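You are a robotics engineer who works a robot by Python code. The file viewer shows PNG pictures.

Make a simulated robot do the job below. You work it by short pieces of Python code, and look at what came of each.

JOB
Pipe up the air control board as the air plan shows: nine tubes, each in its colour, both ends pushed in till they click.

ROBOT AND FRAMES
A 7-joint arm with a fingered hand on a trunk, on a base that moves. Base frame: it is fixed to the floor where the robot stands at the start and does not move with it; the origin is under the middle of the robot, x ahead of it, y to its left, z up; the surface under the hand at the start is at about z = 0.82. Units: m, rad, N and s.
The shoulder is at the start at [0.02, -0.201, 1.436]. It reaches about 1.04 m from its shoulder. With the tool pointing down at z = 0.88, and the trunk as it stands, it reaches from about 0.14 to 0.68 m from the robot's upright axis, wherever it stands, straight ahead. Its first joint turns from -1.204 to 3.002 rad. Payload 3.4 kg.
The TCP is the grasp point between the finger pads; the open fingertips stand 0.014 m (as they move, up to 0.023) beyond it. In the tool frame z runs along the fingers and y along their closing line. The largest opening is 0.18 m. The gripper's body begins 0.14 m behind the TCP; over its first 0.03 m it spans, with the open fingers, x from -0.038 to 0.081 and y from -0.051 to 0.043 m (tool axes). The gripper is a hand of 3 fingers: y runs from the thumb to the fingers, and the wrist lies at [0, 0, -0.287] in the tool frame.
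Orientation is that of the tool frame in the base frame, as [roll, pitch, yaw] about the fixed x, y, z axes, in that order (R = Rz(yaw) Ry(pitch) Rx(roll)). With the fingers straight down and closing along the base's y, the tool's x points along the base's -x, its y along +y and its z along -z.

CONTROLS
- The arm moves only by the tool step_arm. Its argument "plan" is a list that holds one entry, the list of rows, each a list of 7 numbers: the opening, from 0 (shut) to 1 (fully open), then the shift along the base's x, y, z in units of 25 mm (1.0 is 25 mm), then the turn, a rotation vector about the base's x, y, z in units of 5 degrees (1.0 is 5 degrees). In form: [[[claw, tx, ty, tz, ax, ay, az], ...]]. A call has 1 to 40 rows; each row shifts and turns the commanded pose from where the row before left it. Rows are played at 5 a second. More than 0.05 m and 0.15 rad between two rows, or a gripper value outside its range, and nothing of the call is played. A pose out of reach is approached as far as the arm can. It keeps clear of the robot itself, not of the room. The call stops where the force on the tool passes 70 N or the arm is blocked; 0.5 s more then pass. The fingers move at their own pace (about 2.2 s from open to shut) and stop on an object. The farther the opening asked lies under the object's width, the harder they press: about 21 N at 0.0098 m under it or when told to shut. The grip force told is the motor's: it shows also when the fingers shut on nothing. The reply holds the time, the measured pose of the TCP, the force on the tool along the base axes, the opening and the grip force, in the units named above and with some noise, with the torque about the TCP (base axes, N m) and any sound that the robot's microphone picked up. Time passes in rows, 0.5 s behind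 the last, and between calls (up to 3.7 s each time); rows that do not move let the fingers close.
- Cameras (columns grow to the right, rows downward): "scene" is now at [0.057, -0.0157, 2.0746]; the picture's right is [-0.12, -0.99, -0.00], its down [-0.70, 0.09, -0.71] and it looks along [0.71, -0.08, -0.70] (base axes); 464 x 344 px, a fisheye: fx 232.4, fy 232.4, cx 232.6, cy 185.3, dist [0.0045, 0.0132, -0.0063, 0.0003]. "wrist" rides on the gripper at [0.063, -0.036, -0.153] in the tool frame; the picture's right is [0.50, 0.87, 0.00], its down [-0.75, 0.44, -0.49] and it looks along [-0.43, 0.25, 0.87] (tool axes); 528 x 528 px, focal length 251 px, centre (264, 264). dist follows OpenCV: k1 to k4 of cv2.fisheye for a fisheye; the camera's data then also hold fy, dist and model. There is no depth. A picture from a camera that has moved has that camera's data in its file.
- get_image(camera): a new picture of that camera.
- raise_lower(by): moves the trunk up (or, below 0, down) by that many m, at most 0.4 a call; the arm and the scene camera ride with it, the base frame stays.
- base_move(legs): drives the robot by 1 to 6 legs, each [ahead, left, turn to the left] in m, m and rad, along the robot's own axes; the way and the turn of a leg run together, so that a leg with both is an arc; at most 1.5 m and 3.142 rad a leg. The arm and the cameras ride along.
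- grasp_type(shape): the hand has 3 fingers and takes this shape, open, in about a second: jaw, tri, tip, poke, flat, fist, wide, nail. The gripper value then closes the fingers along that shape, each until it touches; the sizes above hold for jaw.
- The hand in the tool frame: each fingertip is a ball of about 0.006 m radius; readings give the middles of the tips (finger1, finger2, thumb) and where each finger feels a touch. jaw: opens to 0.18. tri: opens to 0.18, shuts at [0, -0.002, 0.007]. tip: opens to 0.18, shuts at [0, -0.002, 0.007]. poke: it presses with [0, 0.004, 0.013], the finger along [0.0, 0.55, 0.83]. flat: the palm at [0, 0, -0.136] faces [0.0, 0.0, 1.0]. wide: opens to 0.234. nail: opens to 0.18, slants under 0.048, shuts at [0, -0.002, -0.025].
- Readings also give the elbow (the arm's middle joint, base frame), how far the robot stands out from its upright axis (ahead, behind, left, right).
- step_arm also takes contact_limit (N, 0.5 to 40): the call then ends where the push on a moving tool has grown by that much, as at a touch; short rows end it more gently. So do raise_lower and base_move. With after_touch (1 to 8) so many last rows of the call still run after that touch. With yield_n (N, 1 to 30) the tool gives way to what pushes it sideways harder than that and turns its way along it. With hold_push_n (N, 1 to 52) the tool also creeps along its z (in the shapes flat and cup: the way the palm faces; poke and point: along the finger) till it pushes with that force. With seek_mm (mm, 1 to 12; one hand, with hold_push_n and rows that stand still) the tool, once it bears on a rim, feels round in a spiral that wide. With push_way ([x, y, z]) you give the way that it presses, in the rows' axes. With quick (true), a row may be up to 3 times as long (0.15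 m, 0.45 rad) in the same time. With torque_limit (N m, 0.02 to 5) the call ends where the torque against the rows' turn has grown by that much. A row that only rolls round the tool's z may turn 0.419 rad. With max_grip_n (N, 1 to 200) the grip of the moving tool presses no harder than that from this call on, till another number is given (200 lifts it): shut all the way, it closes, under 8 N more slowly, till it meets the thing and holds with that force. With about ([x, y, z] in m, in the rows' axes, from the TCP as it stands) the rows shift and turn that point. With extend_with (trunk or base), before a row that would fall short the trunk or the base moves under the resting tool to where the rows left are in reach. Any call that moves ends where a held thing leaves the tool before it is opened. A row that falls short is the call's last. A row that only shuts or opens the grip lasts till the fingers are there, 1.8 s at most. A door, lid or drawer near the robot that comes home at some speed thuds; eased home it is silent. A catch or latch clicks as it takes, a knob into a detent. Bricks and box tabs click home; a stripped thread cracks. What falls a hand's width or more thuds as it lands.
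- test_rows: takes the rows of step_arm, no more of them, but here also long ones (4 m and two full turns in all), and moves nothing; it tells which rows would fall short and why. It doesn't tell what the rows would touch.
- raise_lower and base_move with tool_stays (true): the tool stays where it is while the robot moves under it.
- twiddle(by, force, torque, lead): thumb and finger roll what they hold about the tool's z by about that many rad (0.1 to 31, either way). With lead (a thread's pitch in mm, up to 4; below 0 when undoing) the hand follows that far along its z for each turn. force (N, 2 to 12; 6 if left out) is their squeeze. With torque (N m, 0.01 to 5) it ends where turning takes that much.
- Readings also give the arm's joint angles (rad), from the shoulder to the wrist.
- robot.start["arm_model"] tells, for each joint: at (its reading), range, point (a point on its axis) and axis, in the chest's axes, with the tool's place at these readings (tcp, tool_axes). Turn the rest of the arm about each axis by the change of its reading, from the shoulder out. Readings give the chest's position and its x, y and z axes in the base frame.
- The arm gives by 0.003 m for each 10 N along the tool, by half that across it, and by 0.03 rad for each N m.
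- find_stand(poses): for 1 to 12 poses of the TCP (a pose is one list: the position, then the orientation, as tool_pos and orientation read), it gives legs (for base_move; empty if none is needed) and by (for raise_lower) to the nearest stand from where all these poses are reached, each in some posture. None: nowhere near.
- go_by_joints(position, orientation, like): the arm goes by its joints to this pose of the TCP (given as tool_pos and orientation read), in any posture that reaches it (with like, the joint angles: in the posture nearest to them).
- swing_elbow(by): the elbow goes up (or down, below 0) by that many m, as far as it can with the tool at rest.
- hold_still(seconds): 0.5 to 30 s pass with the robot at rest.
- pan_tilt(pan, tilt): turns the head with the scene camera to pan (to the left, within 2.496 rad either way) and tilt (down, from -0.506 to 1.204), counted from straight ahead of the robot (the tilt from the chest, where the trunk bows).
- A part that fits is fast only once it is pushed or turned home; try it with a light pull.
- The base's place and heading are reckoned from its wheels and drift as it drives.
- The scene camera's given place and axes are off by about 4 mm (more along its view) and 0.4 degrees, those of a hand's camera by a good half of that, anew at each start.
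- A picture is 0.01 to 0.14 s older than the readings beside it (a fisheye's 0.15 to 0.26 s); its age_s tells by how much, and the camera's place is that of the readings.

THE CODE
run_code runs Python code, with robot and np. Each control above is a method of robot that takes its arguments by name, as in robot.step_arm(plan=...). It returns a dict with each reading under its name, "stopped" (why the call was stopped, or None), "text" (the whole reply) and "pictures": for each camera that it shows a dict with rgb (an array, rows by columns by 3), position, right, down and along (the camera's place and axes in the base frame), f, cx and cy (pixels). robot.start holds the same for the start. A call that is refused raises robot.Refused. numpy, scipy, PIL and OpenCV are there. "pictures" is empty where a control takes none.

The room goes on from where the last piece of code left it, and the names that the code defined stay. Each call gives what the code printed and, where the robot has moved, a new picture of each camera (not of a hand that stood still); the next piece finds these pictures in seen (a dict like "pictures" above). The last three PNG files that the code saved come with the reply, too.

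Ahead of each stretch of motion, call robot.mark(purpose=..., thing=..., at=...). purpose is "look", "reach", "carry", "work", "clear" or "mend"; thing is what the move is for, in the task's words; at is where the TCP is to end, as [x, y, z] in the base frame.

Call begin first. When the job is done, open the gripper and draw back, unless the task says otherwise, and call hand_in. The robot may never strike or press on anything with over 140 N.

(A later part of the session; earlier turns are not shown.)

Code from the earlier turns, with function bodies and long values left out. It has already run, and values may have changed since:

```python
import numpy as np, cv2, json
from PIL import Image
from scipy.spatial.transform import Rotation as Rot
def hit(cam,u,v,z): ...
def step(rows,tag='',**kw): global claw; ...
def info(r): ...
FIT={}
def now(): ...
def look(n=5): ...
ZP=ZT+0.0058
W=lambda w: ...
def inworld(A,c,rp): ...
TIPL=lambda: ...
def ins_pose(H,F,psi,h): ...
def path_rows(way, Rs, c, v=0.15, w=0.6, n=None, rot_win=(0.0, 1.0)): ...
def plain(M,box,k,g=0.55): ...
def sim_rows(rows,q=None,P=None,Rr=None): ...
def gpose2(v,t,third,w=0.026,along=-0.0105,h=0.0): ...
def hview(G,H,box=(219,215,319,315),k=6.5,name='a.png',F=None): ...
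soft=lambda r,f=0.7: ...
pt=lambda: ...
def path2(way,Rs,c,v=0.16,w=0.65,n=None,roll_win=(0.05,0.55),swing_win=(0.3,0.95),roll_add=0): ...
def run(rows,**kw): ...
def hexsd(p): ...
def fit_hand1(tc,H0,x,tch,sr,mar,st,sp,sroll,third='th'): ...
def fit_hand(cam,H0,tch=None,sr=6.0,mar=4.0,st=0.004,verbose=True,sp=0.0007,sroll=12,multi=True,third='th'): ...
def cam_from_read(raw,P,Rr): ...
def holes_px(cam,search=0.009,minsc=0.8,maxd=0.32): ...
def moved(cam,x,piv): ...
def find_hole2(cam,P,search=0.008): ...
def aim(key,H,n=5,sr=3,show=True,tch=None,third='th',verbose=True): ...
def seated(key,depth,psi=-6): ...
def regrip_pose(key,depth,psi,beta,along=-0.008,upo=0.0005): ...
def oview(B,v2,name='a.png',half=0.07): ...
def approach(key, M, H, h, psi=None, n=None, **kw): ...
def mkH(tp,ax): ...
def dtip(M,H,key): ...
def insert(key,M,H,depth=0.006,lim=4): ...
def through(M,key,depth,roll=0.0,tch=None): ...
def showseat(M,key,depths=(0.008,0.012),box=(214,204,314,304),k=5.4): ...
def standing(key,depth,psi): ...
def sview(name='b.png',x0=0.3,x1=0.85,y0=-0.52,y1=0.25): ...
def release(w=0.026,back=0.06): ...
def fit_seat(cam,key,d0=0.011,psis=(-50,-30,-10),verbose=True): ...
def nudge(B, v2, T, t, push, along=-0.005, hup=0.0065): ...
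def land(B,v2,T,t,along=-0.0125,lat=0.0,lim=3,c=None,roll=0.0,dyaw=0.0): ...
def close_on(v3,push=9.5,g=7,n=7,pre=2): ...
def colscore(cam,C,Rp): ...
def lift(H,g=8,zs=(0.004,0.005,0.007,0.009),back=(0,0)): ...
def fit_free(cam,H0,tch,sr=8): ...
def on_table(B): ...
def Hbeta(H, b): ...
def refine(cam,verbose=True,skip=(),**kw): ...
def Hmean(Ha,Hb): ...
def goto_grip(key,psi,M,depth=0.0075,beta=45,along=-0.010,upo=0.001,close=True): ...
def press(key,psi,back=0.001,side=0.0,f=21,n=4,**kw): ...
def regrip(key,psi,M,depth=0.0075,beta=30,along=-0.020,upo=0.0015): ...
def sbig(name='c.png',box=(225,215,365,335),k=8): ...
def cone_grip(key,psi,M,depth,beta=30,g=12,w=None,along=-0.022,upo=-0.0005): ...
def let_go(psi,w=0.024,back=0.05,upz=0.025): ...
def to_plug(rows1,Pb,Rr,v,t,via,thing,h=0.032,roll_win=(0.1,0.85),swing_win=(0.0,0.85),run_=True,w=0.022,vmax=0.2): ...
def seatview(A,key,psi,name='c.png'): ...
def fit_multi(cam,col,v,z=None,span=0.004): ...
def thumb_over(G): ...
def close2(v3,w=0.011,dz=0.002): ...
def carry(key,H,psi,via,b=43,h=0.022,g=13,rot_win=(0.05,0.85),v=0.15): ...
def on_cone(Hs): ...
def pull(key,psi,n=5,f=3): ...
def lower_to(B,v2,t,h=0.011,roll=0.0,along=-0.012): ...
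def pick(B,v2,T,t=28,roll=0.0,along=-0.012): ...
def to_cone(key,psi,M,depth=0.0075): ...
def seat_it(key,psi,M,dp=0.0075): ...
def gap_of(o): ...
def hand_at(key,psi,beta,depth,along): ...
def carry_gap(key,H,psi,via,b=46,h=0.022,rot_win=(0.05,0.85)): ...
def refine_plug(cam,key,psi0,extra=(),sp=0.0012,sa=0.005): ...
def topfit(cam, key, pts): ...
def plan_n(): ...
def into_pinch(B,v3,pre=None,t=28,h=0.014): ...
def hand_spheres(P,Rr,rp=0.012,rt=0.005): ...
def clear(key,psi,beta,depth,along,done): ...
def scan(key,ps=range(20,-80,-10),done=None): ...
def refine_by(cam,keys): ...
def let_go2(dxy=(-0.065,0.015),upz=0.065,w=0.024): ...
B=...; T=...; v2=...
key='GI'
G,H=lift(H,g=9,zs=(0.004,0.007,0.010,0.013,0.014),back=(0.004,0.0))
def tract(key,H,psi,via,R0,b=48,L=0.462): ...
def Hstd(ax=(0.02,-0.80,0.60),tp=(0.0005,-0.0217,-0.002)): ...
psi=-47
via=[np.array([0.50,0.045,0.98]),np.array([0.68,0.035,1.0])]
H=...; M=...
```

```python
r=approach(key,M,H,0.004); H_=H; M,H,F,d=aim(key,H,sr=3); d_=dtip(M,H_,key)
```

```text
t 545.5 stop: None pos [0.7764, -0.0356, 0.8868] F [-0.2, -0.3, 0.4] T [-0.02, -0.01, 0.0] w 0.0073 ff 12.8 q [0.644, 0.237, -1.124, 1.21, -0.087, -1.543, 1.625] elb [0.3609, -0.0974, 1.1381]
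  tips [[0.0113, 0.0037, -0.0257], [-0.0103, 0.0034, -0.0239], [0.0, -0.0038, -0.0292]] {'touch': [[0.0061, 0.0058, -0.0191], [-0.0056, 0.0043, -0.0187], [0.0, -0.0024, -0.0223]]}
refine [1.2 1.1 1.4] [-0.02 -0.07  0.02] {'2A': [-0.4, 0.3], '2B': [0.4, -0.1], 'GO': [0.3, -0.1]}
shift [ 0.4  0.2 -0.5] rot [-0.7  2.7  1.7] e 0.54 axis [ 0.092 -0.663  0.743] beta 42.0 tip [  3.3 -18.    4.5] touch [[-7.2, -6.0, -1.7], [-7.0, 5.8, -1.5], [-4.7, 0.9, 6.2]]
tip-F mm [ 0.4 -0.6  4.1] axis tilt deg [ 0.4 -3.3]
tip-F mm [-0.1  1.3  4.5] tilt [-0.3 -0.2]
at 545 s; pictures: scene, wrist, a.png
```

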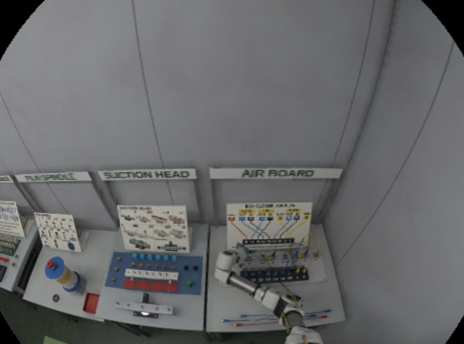

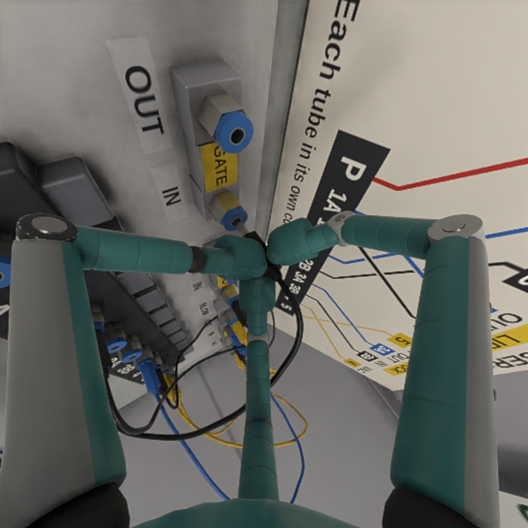

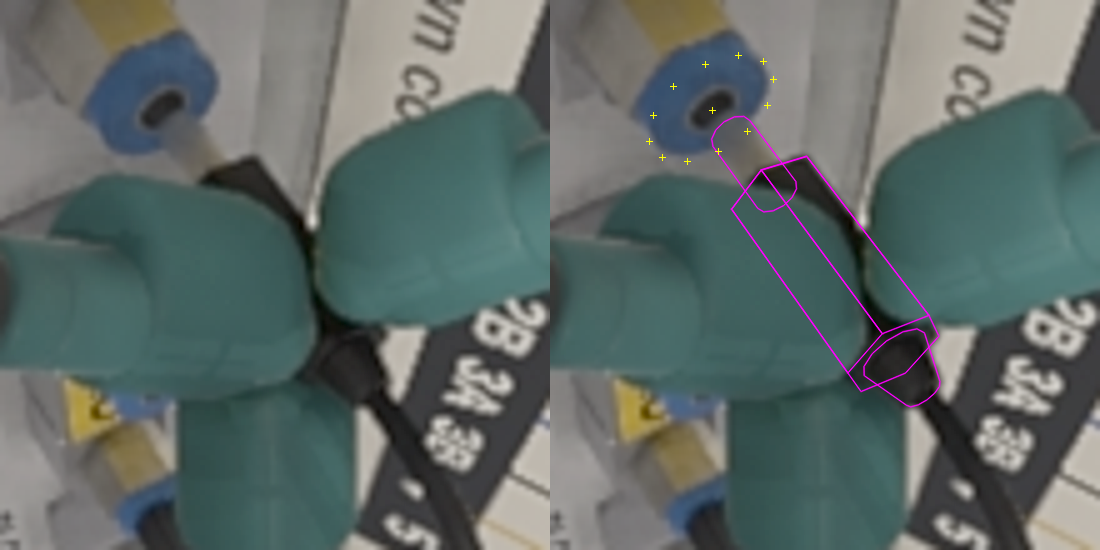

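```python
H=Hmean(H,H_); M,d=insert(key,M,H,depth=0.0115,lim=8.5)
```

```text
tip-F mm [0.2 0.3 4.3] tilt [ 0.  -1.8]
t 547.4 stop: None pos [0.7783, -0.0362, 0.8746] F [-0.8, 0.1, 7.6] T [0.07, 0.02, 0.0] w 0.0064 ff 12.9 q [0.641, 0.223, -1.129, 1.162, -0.096, -1.508, 1.639] elb [0.3586, -0.0892, 1.1363]
  tips [[0.0105, 0.0068, -0.0253], [-0.0103, 0.0034, -0.0239], [0.0001, -0.0021, -0.0313]] {'touch': [[0.0057, 0.0077, -0.0201], [-0.0053, 0.0044, -0.0181], [-0.003, -0.0016, -0.0242]]}
refine [1.2 1.6 1.2] [-0.05  0.01 -0.23] {'2A': [-0.0, 0.1], 'GO': [0.3, -0.2]}
tip-F mm [ 1.3 -0.7 -8. ] tilt [ 0.1 -1.7]
at 547 s; pictures: scene, wrist, a.png
```

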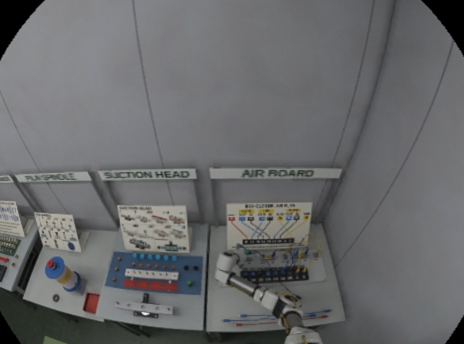

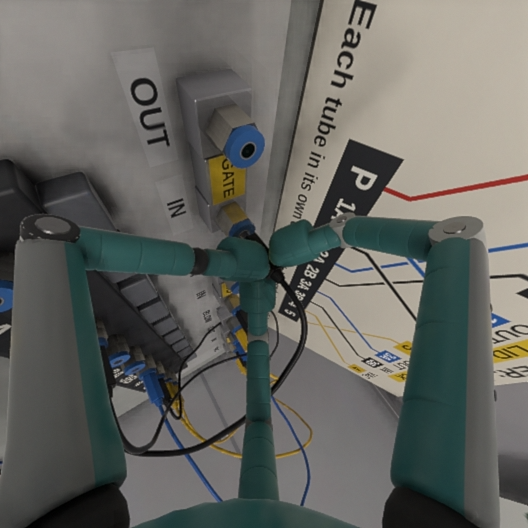

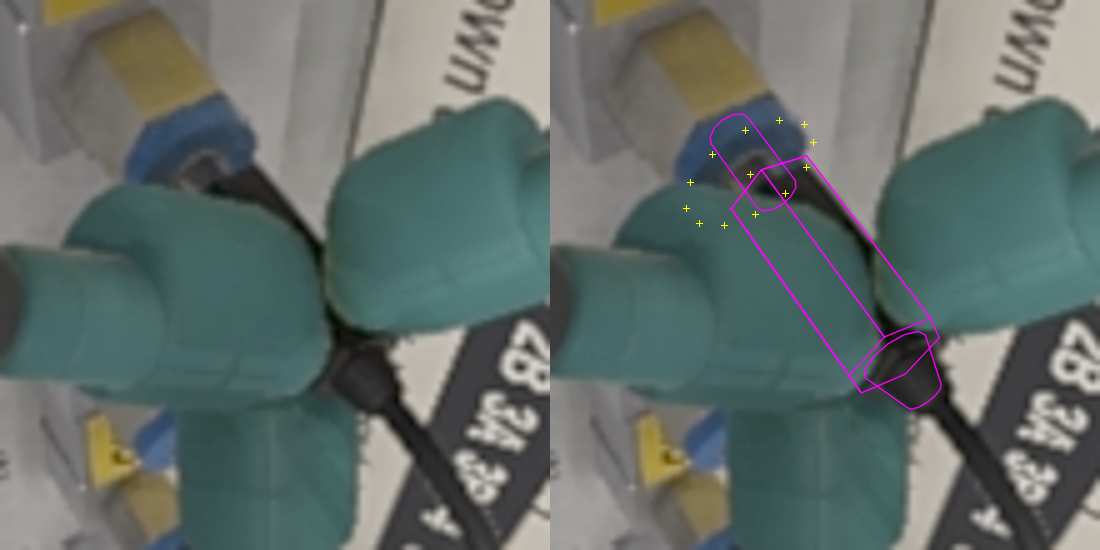

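```python
M,dp=to_cone(key,psi,M)
```

```text
min wall gap elbow 0.337 wrist 0.550 err 0.0000 min|q6| 1.50 end q [ 0.65  0.27 -0.94  1.28  0.14 -1.52  1.57] elb [ 0.36 -0.11  1.15]
t 549.2 stop: None pos [0.7735, -0.0315, 0.8827] F [-0.1, -1.0, 0.0] T [0.01, 0.02, -0.02] w 0.0175 ff 0.1 q [0.644, 0.265, -0.955, 1.288, 0.131, -1.532, 1.593] elb [0.3623, -0.1116, 1.1429]
  tips [[0.0131, 0.0074, -0.0254], [-0.0129, 0.0081, -0.0248], [0.0, -0.0149, -0.0248]] {}
refine [1.3 0.9 1.5] [ 0.11  0.09 -0.05] {'1A': [0.1, 0.3], '2A': [0.0, 0.0], '2B': [-0.2, -0.0], 'GO': [0.2, -0.4]}
tips in plug frame [[-24.1, -13.3, -0.4], [-24.0, 12.7, -1.3], [-12.6, -0.1, 18.7]]
  touches in plug frame []
left [ 0.3 -0.5 -0.7]
GI depth 3.1 mm psi -47 tilt [-5.3 -0.5] e 0.35
at 549 s; pictures: scene, wrist, a.png
```

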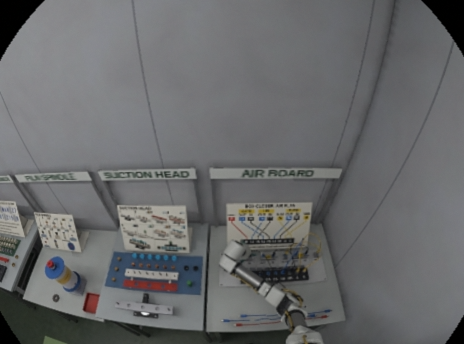

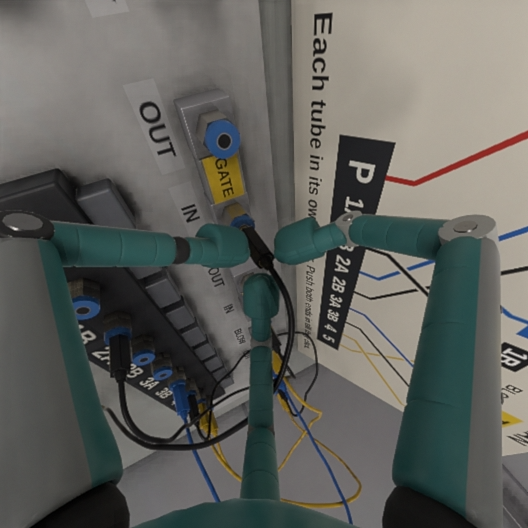

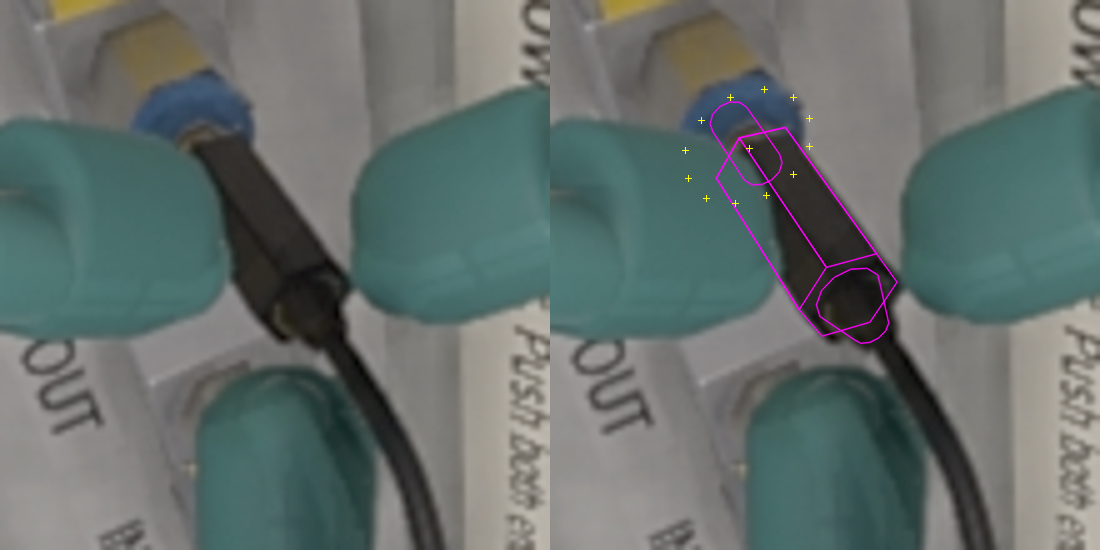

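```python
M,heard=seat_it(key,psi,M,dp=0.0064); print(heard)
```

```text
t 551.1 stop: None pos [0.7744, -0.0325, 0.8849] F [0.6, -0.2, 2.7] T [-0.01, 0.0, 0.03] w 0.0007 ff 11.8 q [0.644, 0.265, -0.953, 1.29, 0.131, -1.534, 1.592] elb [0.3609, -0.1078, 1.1424]
  tips [[0.008, 0.004, -0.0244], [-0.0077, 0.0031, -0.0237], [0.0, -0.002, -0.0279]] {'mean force': [-0.08, 0.19, 2.42], 'touch': [[0.0041, 0.0037, -0.0196], [-0.0028, 0.0045, -0.0182], [0.0002, -0.0017, -0.0219]]}
refine [1.9 1.5 0.8] [-0.03 -0.06 -0.15] {'2A': [0.1, 0.1], '2B': [-0.1, 0.1], 'GO': [0.2, -0.3]}
tips in plug frame [[-22.0, -7.6, 1.7], [-21.0, 8.1, 2.1], [-22.1, 0.4, 8.6]]
  touches in plug frame [[-17.7, -3.7, -0.4], [-16.9, 3.2, -1.8], [-17.0, 0.2, 5.4]]
finger sep 15.7 along -21.5 ok True
pair lateral 0.2 up 1.9
t 552.6 stop: None pos [0.7736, -0.0324, 0.8769] F [-2.3, -0.7, 19.1] T [0.07, 0.05, 0.02] w 0.0017 ff 12.1 q [0.642, 0.257, -0.956, 1.257, 0.122, -1.503, 1.597] elb [0.362, -0.1084, 1.1422]
  tips [[0.0083, 0.0054, -0.0247], [-0.0078, 0.0053, -0.0251], [0.0001, -0.0014, -0.0289]] {'mean force': [-0.86, -0.24, 12.99], 'touch': [[0.0028, 0.0062, -0.0199], [-0.003, 0.0053, -0.0203], [-0.0001, 0.0014, -0.0233]], 'heard': 'snap'}
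side force along heading -0.4, across -0.8
refine [0.6 1.4 0.2] [ 0.02  0.05 -0.05] {'2A': [0.1, 0.0], '2B': [-0.1, 0.0], 'GO': [0.0, -0.2]}
tips in plug frame [[-21.6, -9.2, 0.4], [-21.8, 6.9, 0.7], [-21.7, -1.0, 8.4]]
  touches in plug frame [[-17.8, -3.7, -2.7], [-17.6, 2.1, -1.7], [-18.3, -0.8, 3.2]]
snap
at 553 s; pictures: scene, wrist, a.png
```

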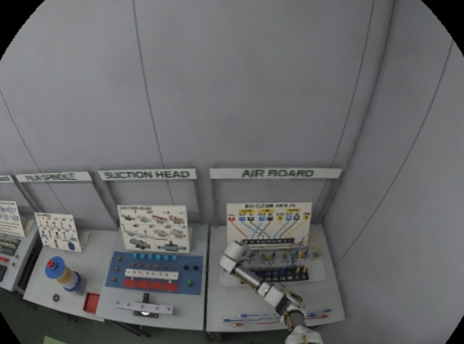

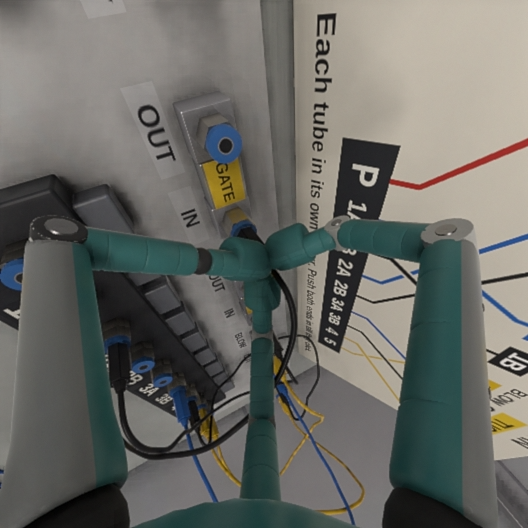

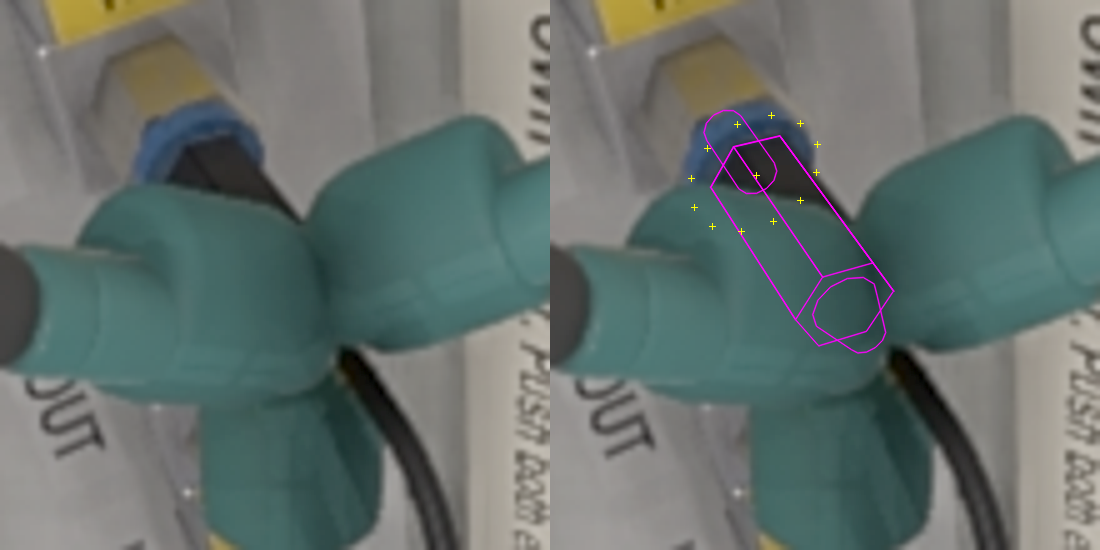

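```python
M,Hs=pull(key,psi,n=4)
rows1,Pb,Rr=let_go(psi,back=0.06,upz=0.045); r=step(rows1); info(r)
A=refine(look(5),minsc=0.7); seatview(A,key,psi); S=sview()
Image.fromarray(cv2.resize(A['rgb'],None,fx=2,fy=2,interpolation=cv2.INTER_CUBIC)).save('a.png')
```

```text
t 553.8 stop: None pos [0.7742, -0.0334, 0.8851] F [0.0, -0.4, -0.6] T [-0.02, -0.07, 0.06] w 0.0001 ff 12.4 q [0.641, 0.264, -0.944, 1.292, 0.126, -1.538, 1.587] elb [0.3598, -0.1094, 1.1433]
  tips [[0.0063, 0.0026, -0.0247], [-0.0063, 0.0019, -0.0234], [-0.0002, -0.0028, -0.0268]] {'mean force': [-0.51, 0.13, 5.07]}
refine [0.8 1.6 0.9] [-0.04  0.09 -0.16] {'2A': [0.1, 0.2], '2B': [-0.1, 0.0], 'GO': [0.1, -0.3]}
tips in plug frame [[-26.6, -6.0, 2.0], [-25.2, 6.6, 1.9], [-25.8, 0.5, 7.7]]
  touches in plug frame []
t 555.7 stop: None pos [0.7313, 0.0095, 0.934] F [0.2, -0.3, 0.3] T [0.0, 0.02, -0.01] w 0.0245 ff 0.0 q [0.595, 0.248, -0.93, 1.517, 0.082, -1.744, 1.611] elb [0.3474, -0.1065, 1.1302]
  tips [[0.0148, 0.0102, -0.025], [-0.0169, 0.0089, -0.0249], [0.0, -0.0176, -0.026]] {}
refine [1.8 1.8 2. ] [ 0.37 -0.18  0.07] {'1A': [0.4, 0.3], 'SUP': [0.1, -0.2], 'GO': [0.0, -0.3], 'LO': [-0.4, 0.2]}
GI depth 11.6 mm psi -39 tilt [-2.7 -0.2] e 0.50
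at 556 s; pictures: scene, wrist, c.png, b.png, a.png
```

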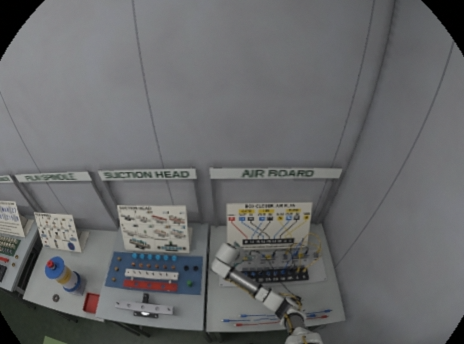

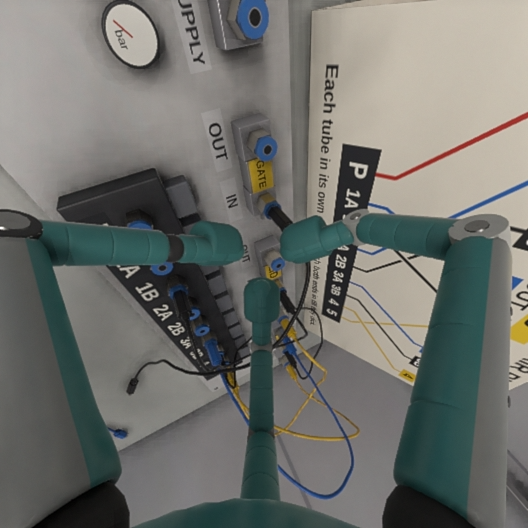

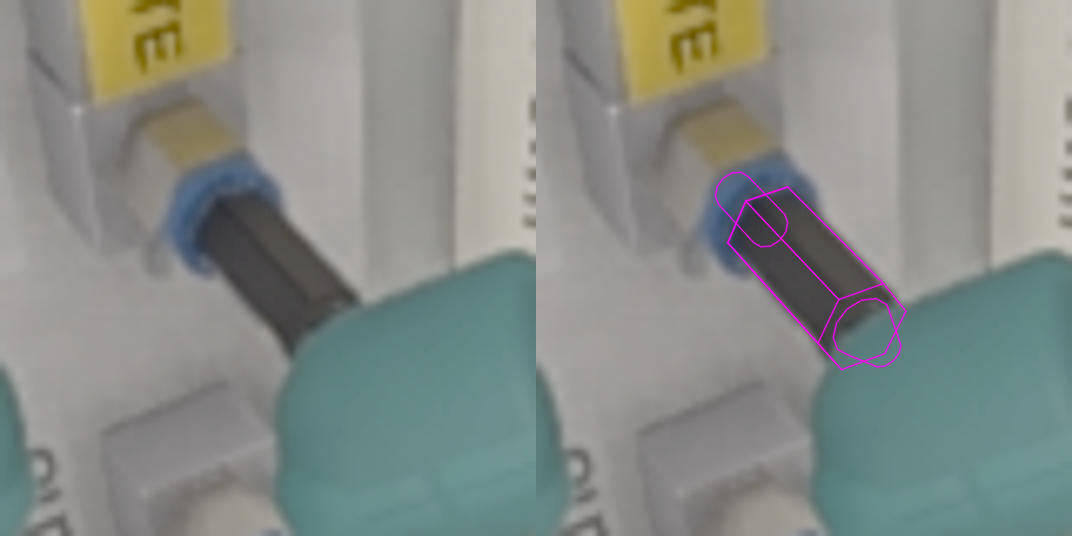

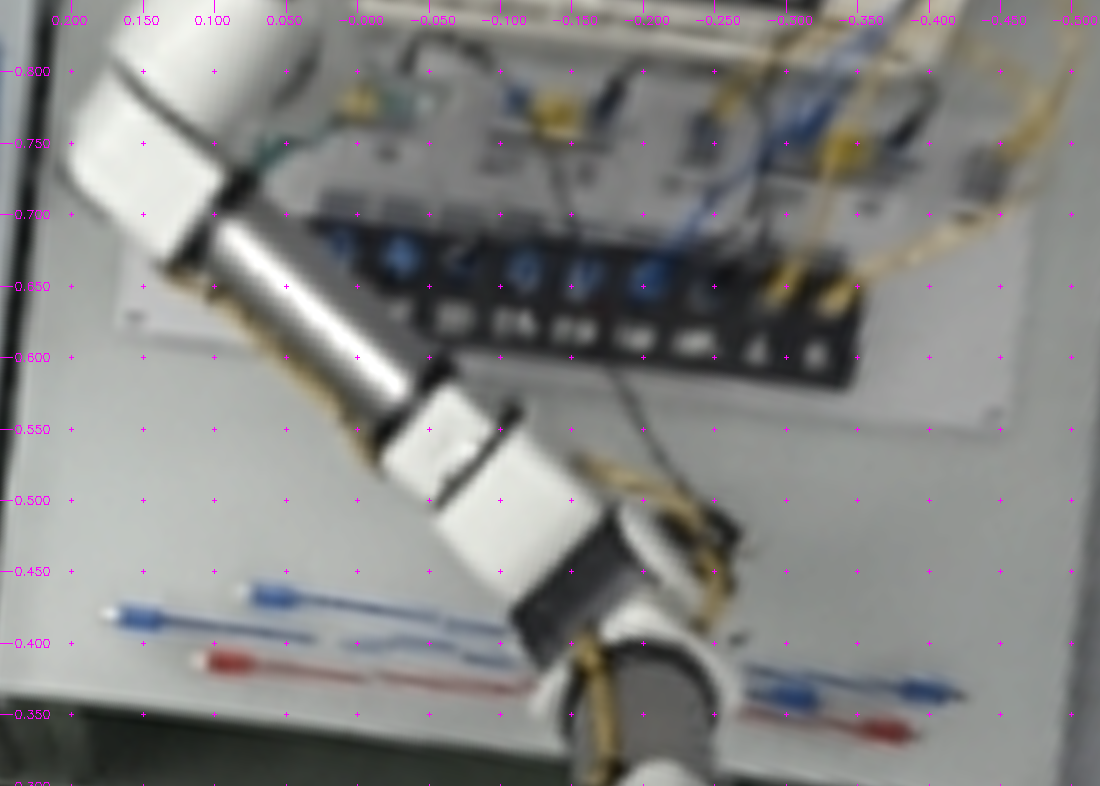

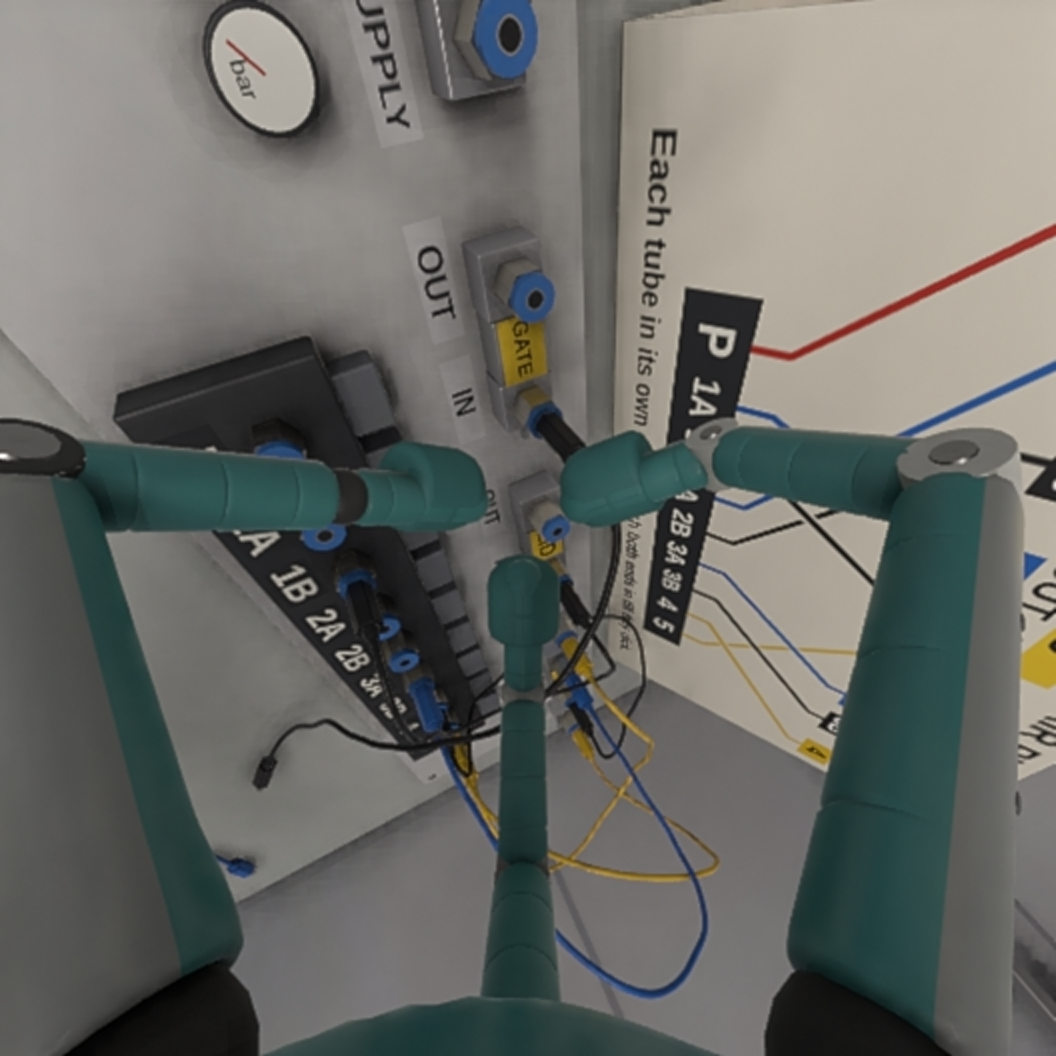

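```python
p=hit(A,132.5,385.5,ZP); print(p, hit(A,135,378,ZP),hit(A,129,394,ZP))
vR,e=fit_multi(A,'black',np.array([p[0],p[1],np.radians(-135),ZP]),None,0.003); print(vR,np.degrees(vR[2]),e)
Pb,Rr=now(); v=np.array([0.5*(vR[0]+0.482),0.5*(vR[1]-0.254),vR[2],ZP])
Pg,Rg=gpose2(v,28,'th',0.022,along=-0.0125,h=0.032); via=[np.array([0.64,0.04,1.04]),np.array([0.46,-0.10,1.04])]
rows2=path2([Pb]+via+[Pg+[0,0,0.06],Pg],[Rr,Rg],W(0.022),v=0.2,w=0.7,roll_win=(0.2,0.85),swing_win=(0.1,0.85)); g=gap_of(sim_rows(rows2)); print(g)
if g>0.04 and np.hypot(vR[0]-0.482,vR[1]+0.254)<0.015: A_,B,v2,T=to_plug([],Pb,Rr,v,28,via,'free plug of the black tube',roll_win=(0.2,0.85),swing_win=(0.1,0.85))
```

```text
[ 0.48146651 -0.25555329  0.8251    ] [ 0.49633    -0.23888144  0.8251    ] [ 0.46316693 -0.27445271  0.8251    ]
[ 0.48010186 -0.257365   -2.33158471  0.8251    ] -133.58996362240032 0.23596444886097623
min wall gap elbow 0.097 wrist 0.306 err 0.0104 min|q6| 1.57 end q [ 0.84  0.98 -1.53  1.72  1.07 -1.57  0.05] elb [ 0.3  -0.34  1.27]
0.0965219491743607
0 25
min wall gap elbow 0.097 wrist 0.306 err 0.0104 min|q6| 1.57 end q [ 0.84  0.98 -1.53  1.72  1.07 -1.57  0.05] elb [ 0.3  -0.34  1.27]
every row is in reach
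t 561.3 stop: None pos [0.4793, -0.2598, 0.8393] F [0.0, 0.3, 0.7] T [-0.02, 0.0, 0.03] w 0.0222 ff 0.1 q [0.984, 0.979, -1.723, 1.738, 1.134, -1.508, 0.101] elb [0.3189, -0.3377, 1.2961]
  tips [[0.0155, 0.0077, -0.025], [-0.015, 0.0092, -0.0246], [0.0002, -0.0169, -0.0252]] {}
plug [ 0.4803 -0.2558] -131.4 e 0.27 tips(al,lat,up) mm [[-16.1, -15.0, 32.0], [-16.0, 15.5, 30.8], [6.2, -0.5, 43.5]]
at 561 s; pictures: scene, wrist, b.png, a.png
```

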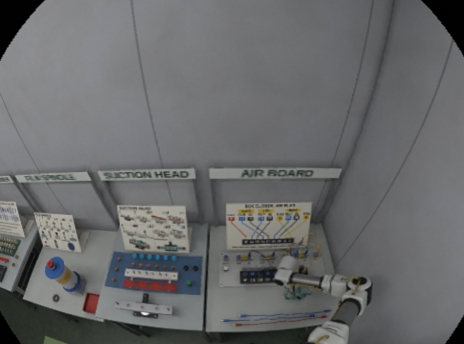

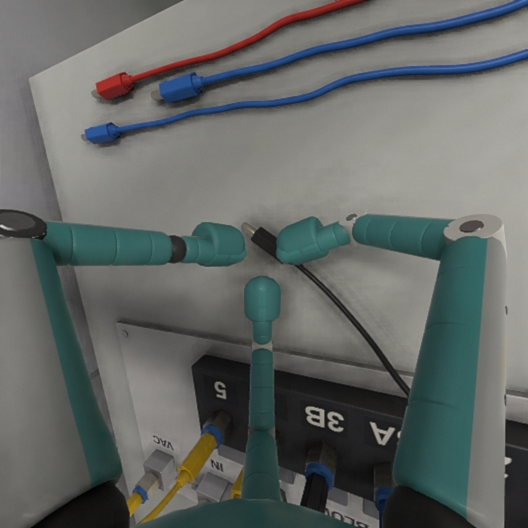

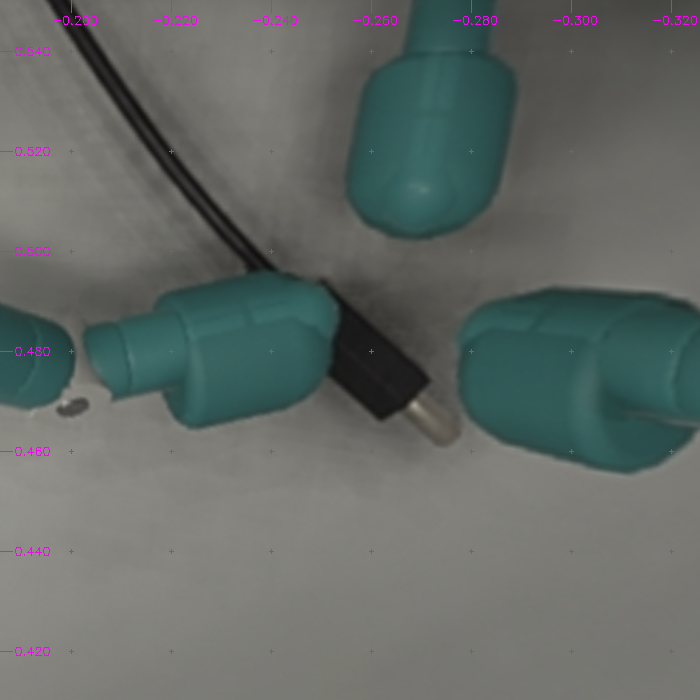

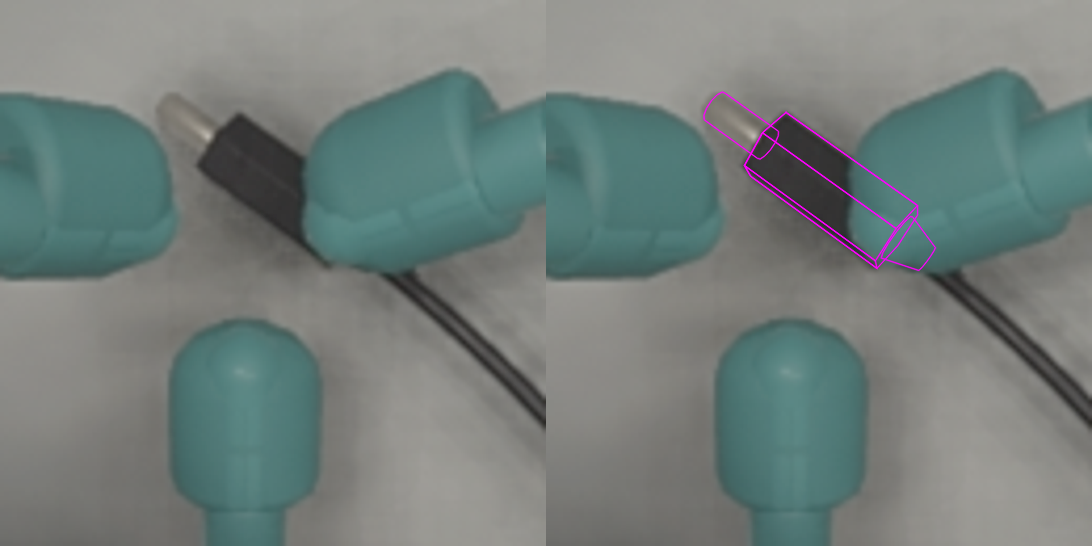

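```python
G,H,v4,T4=pick(B,v2,T,28)
if H is not None and thumb_over(G).min()>5.8:
    key='2B'; robot.mark(purpose='carry',thing='black plug to port 2B',at=(FIT[key]+[0,0,0.02]).tolist())
    G,H=lift(H,g=9,zs=(0.004,0.007,0.010,0.013,0.014),back=(0.008,0.010))
    H=fit_hand(G,Hstd(),sr=3,multi=False); hview(G,H,box=(204,200,334,330),k=4.2,name='b.png')
    scan('2B',range(0,-70,-10)); via=[np.array([0.50,-0.23,0.95]),np.array([0.57,-0.14,0.97])]; print(carry_gap(key,H,-40,via))
```

```text
t 564.0 stop: stopped in row 11: the force on the tool changed by as much as was asked; the commanded pose now lies on the row's line, as far along as the tool got pos [0.4769, -0.2624, 0.8107] F [-0.3, -0.6, 2.2] T [0.04, -0.04, -0.01] w 0.0218 ff 0.0 q [0.942, 0.944, -1.738, 1.679, 1.091, -1.461, 0.072] elb [0.3182, -0.3246, 1.2793]
  tips [[0.0155, 0.0077, -0.025], [-0.0155, 0.0083, -0.0248], [0.0002, -0.0169, -0.0252]] {'touch': [[0.0203, 0.0151, -0.0192], [-0.0214, 0.0155, -0.0191], None], 'stopped in row 11': "the force on the tool changed by as much as was asked; the commanded pose now lies on the row's line, as far along as the tool got"}
plug [ 0.4807 -0.2576] -132.0 e 0.35 tips(al,lat,up) mm [[-12.1, -16.7, 4.1], [-12.8, 14.3, 3.5], [9.4, -1.2, 15.8]]
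dz -1.1
plug [ 0.4804 -0.2572] -131.9 e 0.35 tips(al,lat,up) mm [[-11.9, -16.2, 3.0], [-12.6, 14.8, 2.4], [9.6, -0.7, 14.7]]
t 565.2 stop: None pos [0.4773, -0.2619, 0.8089] F [0.5, -0.6, 7.4] T [0.01, -0.01, 0.03] w 0.0159 ff 8.7 q [0.941, 0.939, -1.738, 1.67, 1.091, -1.461, 0.07] elb [0.3206, -0.3245, 1.2805]
  tips [[0.0107, 0.0042, -0.0268], [-0.0106, 0.0049, -0.0266], [0.0005, -0.0123, -0.0281]] {'mean force': [-0.83, -0.48, 6.64], 'touch': [[0.0056, 0.0073, -0.0223], [-0.0058, 0.0065, -0.0224], [-0.0003, -0.0116, -0.0211]]}
  tips [[-9.4, -9.9, 5.6], [-10.1, 11.4, 5.1], [4.4, 0.4, 14.5]] touch [[-10.1, -4.8, 0.1], [-9.5, 6.6, 0.6], [7.1, 1.2, 8.0]]
thumb touch above fingers mm [7.9 7.4]
thumb touch above fingers mm [7.9 7.4]
t 566.7 stop: None pos [0.4833, -0.252, 0.8573] F [-0.3, -0.1, 0.2] T [0.0, -0.03, 0.01] w 0.0117 ff 9.3 q [0.993, 0.986, -1.7, 1.787, 1.124, -1.557, 0.093] elb [0.3168, -0.3353, 1.3008]
  tips [[0.0114, 0.0041, -0.0258], [-0.0107, 0.0032, -0.026], [-0.0005, -0.0063, -0.0283]] {'touch': [[0.0056, 0.0046, -0.0207], [-0.0056, 0.0059, -0.0209], [0.0004, -0.0053, -0.0218]]}
shift [ 1.8  1.  -0.4] rot [ 6.2 10.1 -0.8] e 0.34 axis [ 0.012 -0.784  0.62 ] beta 51.7 tip [  0.2 -23.2  -0.1] touch [[-8.6, -5.9, -0.5], [-9.9, 5.2, -2.3], [-1.6, 0.1, 5.9]]
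shift [2.4 0.1 0.1] rot [6.3 1.5 0.4] e 0.34 axis [ 0.012 -0.785  0.62 ] beta 51.7 tip [  0.2 -23.2  -0.1] touch [[-8.6, -5.9, -0.5], [-9.9, 5.2, -2.3], [-1.6, 0.1, 5.9]]
0   5.6 3A/f2    tube  -3.8 3A/f2    |   7.0 3A/f2    tube   2.2 3A/f2   
-10   5.2 3A/f2    tube  -7.9 3A/f2    |   5.4 3A/f2    tube  -3.8 3A/f2   
-20   6.6 3A/f2    tube  -1.3 3A/f2    |   5.6 3A/f2    tube  -7.0 3A/f2   
-30   9.6 3A/f2    tube   6.0 3A/f2    |   7.6 3A/f2    tube  -0.1 3A/f2   
-40  13.0 3A/f2    tube  13.1 3A/f2    |  10.9 3A/f2    tube   7.2 3A/f2   
-50  16.3 2A/th    tube  17.8 3A/f2    |  14.5 3A/f2    tube  14.2 3A/f2   
-60   9.7 2A/th    tube  22.5 3A/f2    |  18.3 3A/f2    tube  19.3 3A/f2   
min wall gap elbow 0.049 wrist 0.311 err 0.0001 min|q6| 1.36 end q [ 0.69  0.91 -1.56  1.89 -0.01 -1.41  2.  ] elb [ 0.28 -0.32  1.23]
0.04921762534904024
at 567 s; pictures: scene, wrist, a.png, b.png
```

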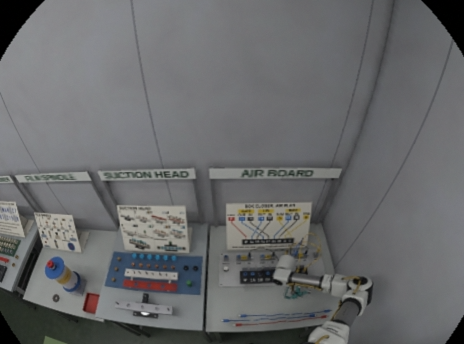

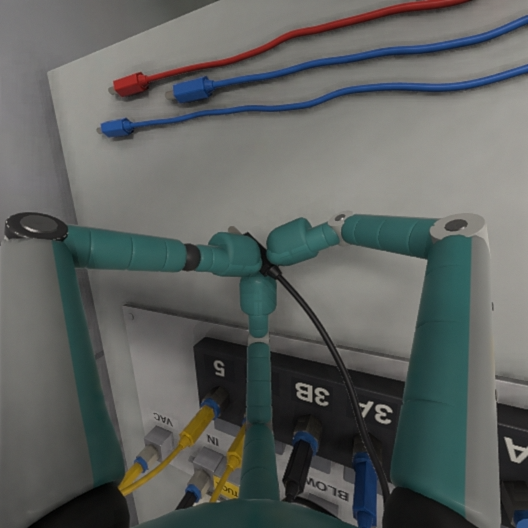

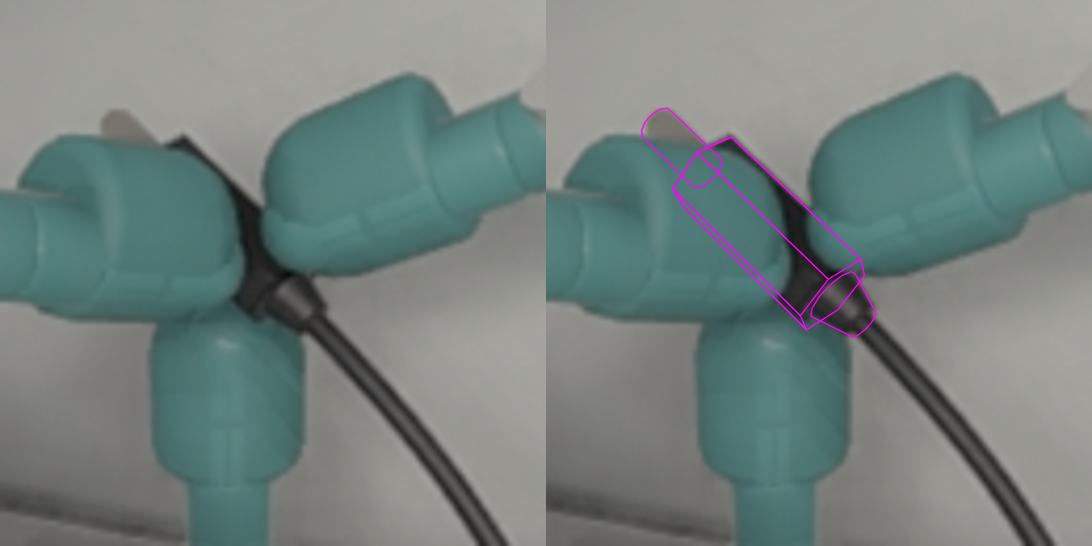

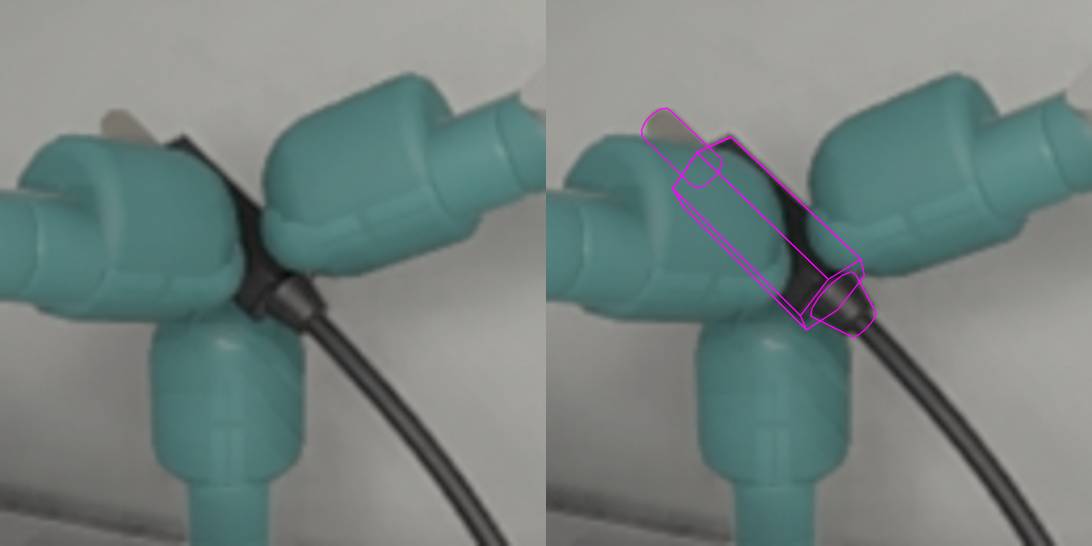

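```python
psi=-42; print(carry_gap(key,H,psi,via,rot_win=(0.15,0.88)))
M,H=carry(key,H,psi,via,b=47,rot_win=(0.15,0.88))
```

```text
min wall gap elbow 0.060 wrist 0.320 err 0.0001 min|q6| 1.40 end q [ 0.7   0.89 -1.56  1.89  0.   -1.44  2.02] elb [ 0.29 -0.32  1.23]
0.059792312447541754
30 [ 0.65  -0.158  0.906]
min wall gap elbow 0.059 wrist 0.320 err 0.0001 min|q6| 1.40 end q [ 0.69  0.89 -1.57  1.88 -0.02 -1.44  2.03] elb [ 0.29 -0.31  1.23]
every row is in reach
t 573.0 stop: None pos [0.6518, -0.1594, 0.9041] F [-0.2, 0.6, 0.1] T [0.02, 0.03, -0.02] w 0.0111 ff 12.8 q [0.702, 0.888, -1.58, 1.888, -0.016, -1.454, 2.032] elb [0.2913, -0.3134, 1.2309]
  tips [[0.0107, 0.0058, -0.0257], [-0.0111, 0.0036, -0.0258], [-0.0007, -0.0076, -0.0284]] {'touch': [[0.0061, 0.0062, -0.0204], [-0.0061, 0.0061, -0.0215], [0.0007, -0.006, -0.021]]}
refine [-0.1  0.3  0.1] [0.07 0.05 0.12] {'2A': [0.1, 0.0], '2B': [-0.1, 0.0], 'LO': [0.0, -0.1]}
shift [-0.6 -0.   0.9] rot [-3.3 -9.6  0. ] e 0.62 axis [ 0.025 -0.835  0.55 ] beta 56.6 tip [  0.6 -24.3  -2.3] touch [[-9.4, -6.4, -1.4], [-10.2, 5.8, -1.0], [0.3, -0.4, 5.5]]
tip-F mm [-1.6  3.9 21.7] axis tilt deg [-7.5  6.3]
at 573 s; pictures: scene, wrist, a.png
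```

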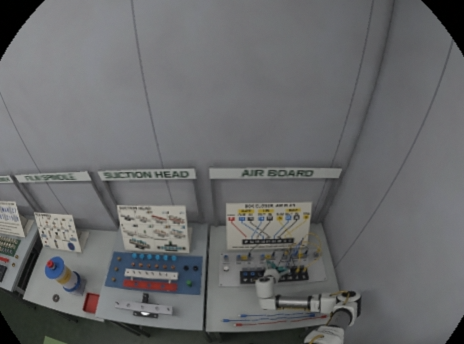

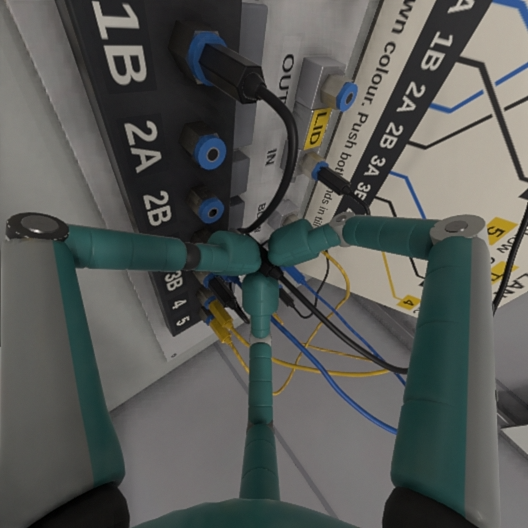

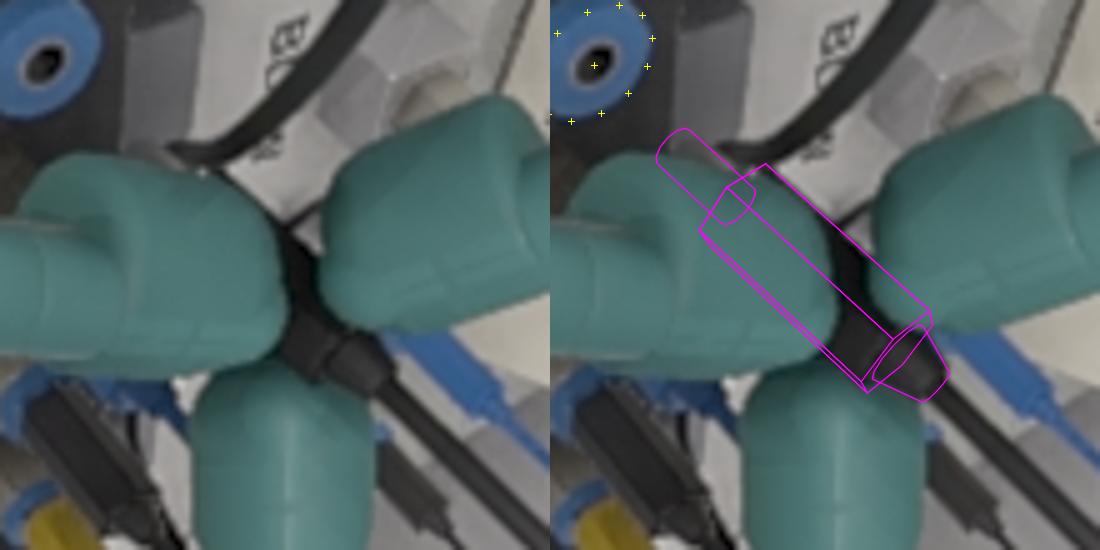

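```python
Mz=look(12); Image.fromarray(plain(Mz,(200,195,290,285),11,0.5)).save('a.png'); Image.fromarray(plain(Mz,(150,60,400,400),3,0.6)).save('b.png'); sbig(box=(235,235,335,300),k=11)
```

```text
at 573 s; pictures: a.png, b.png, c.png
```

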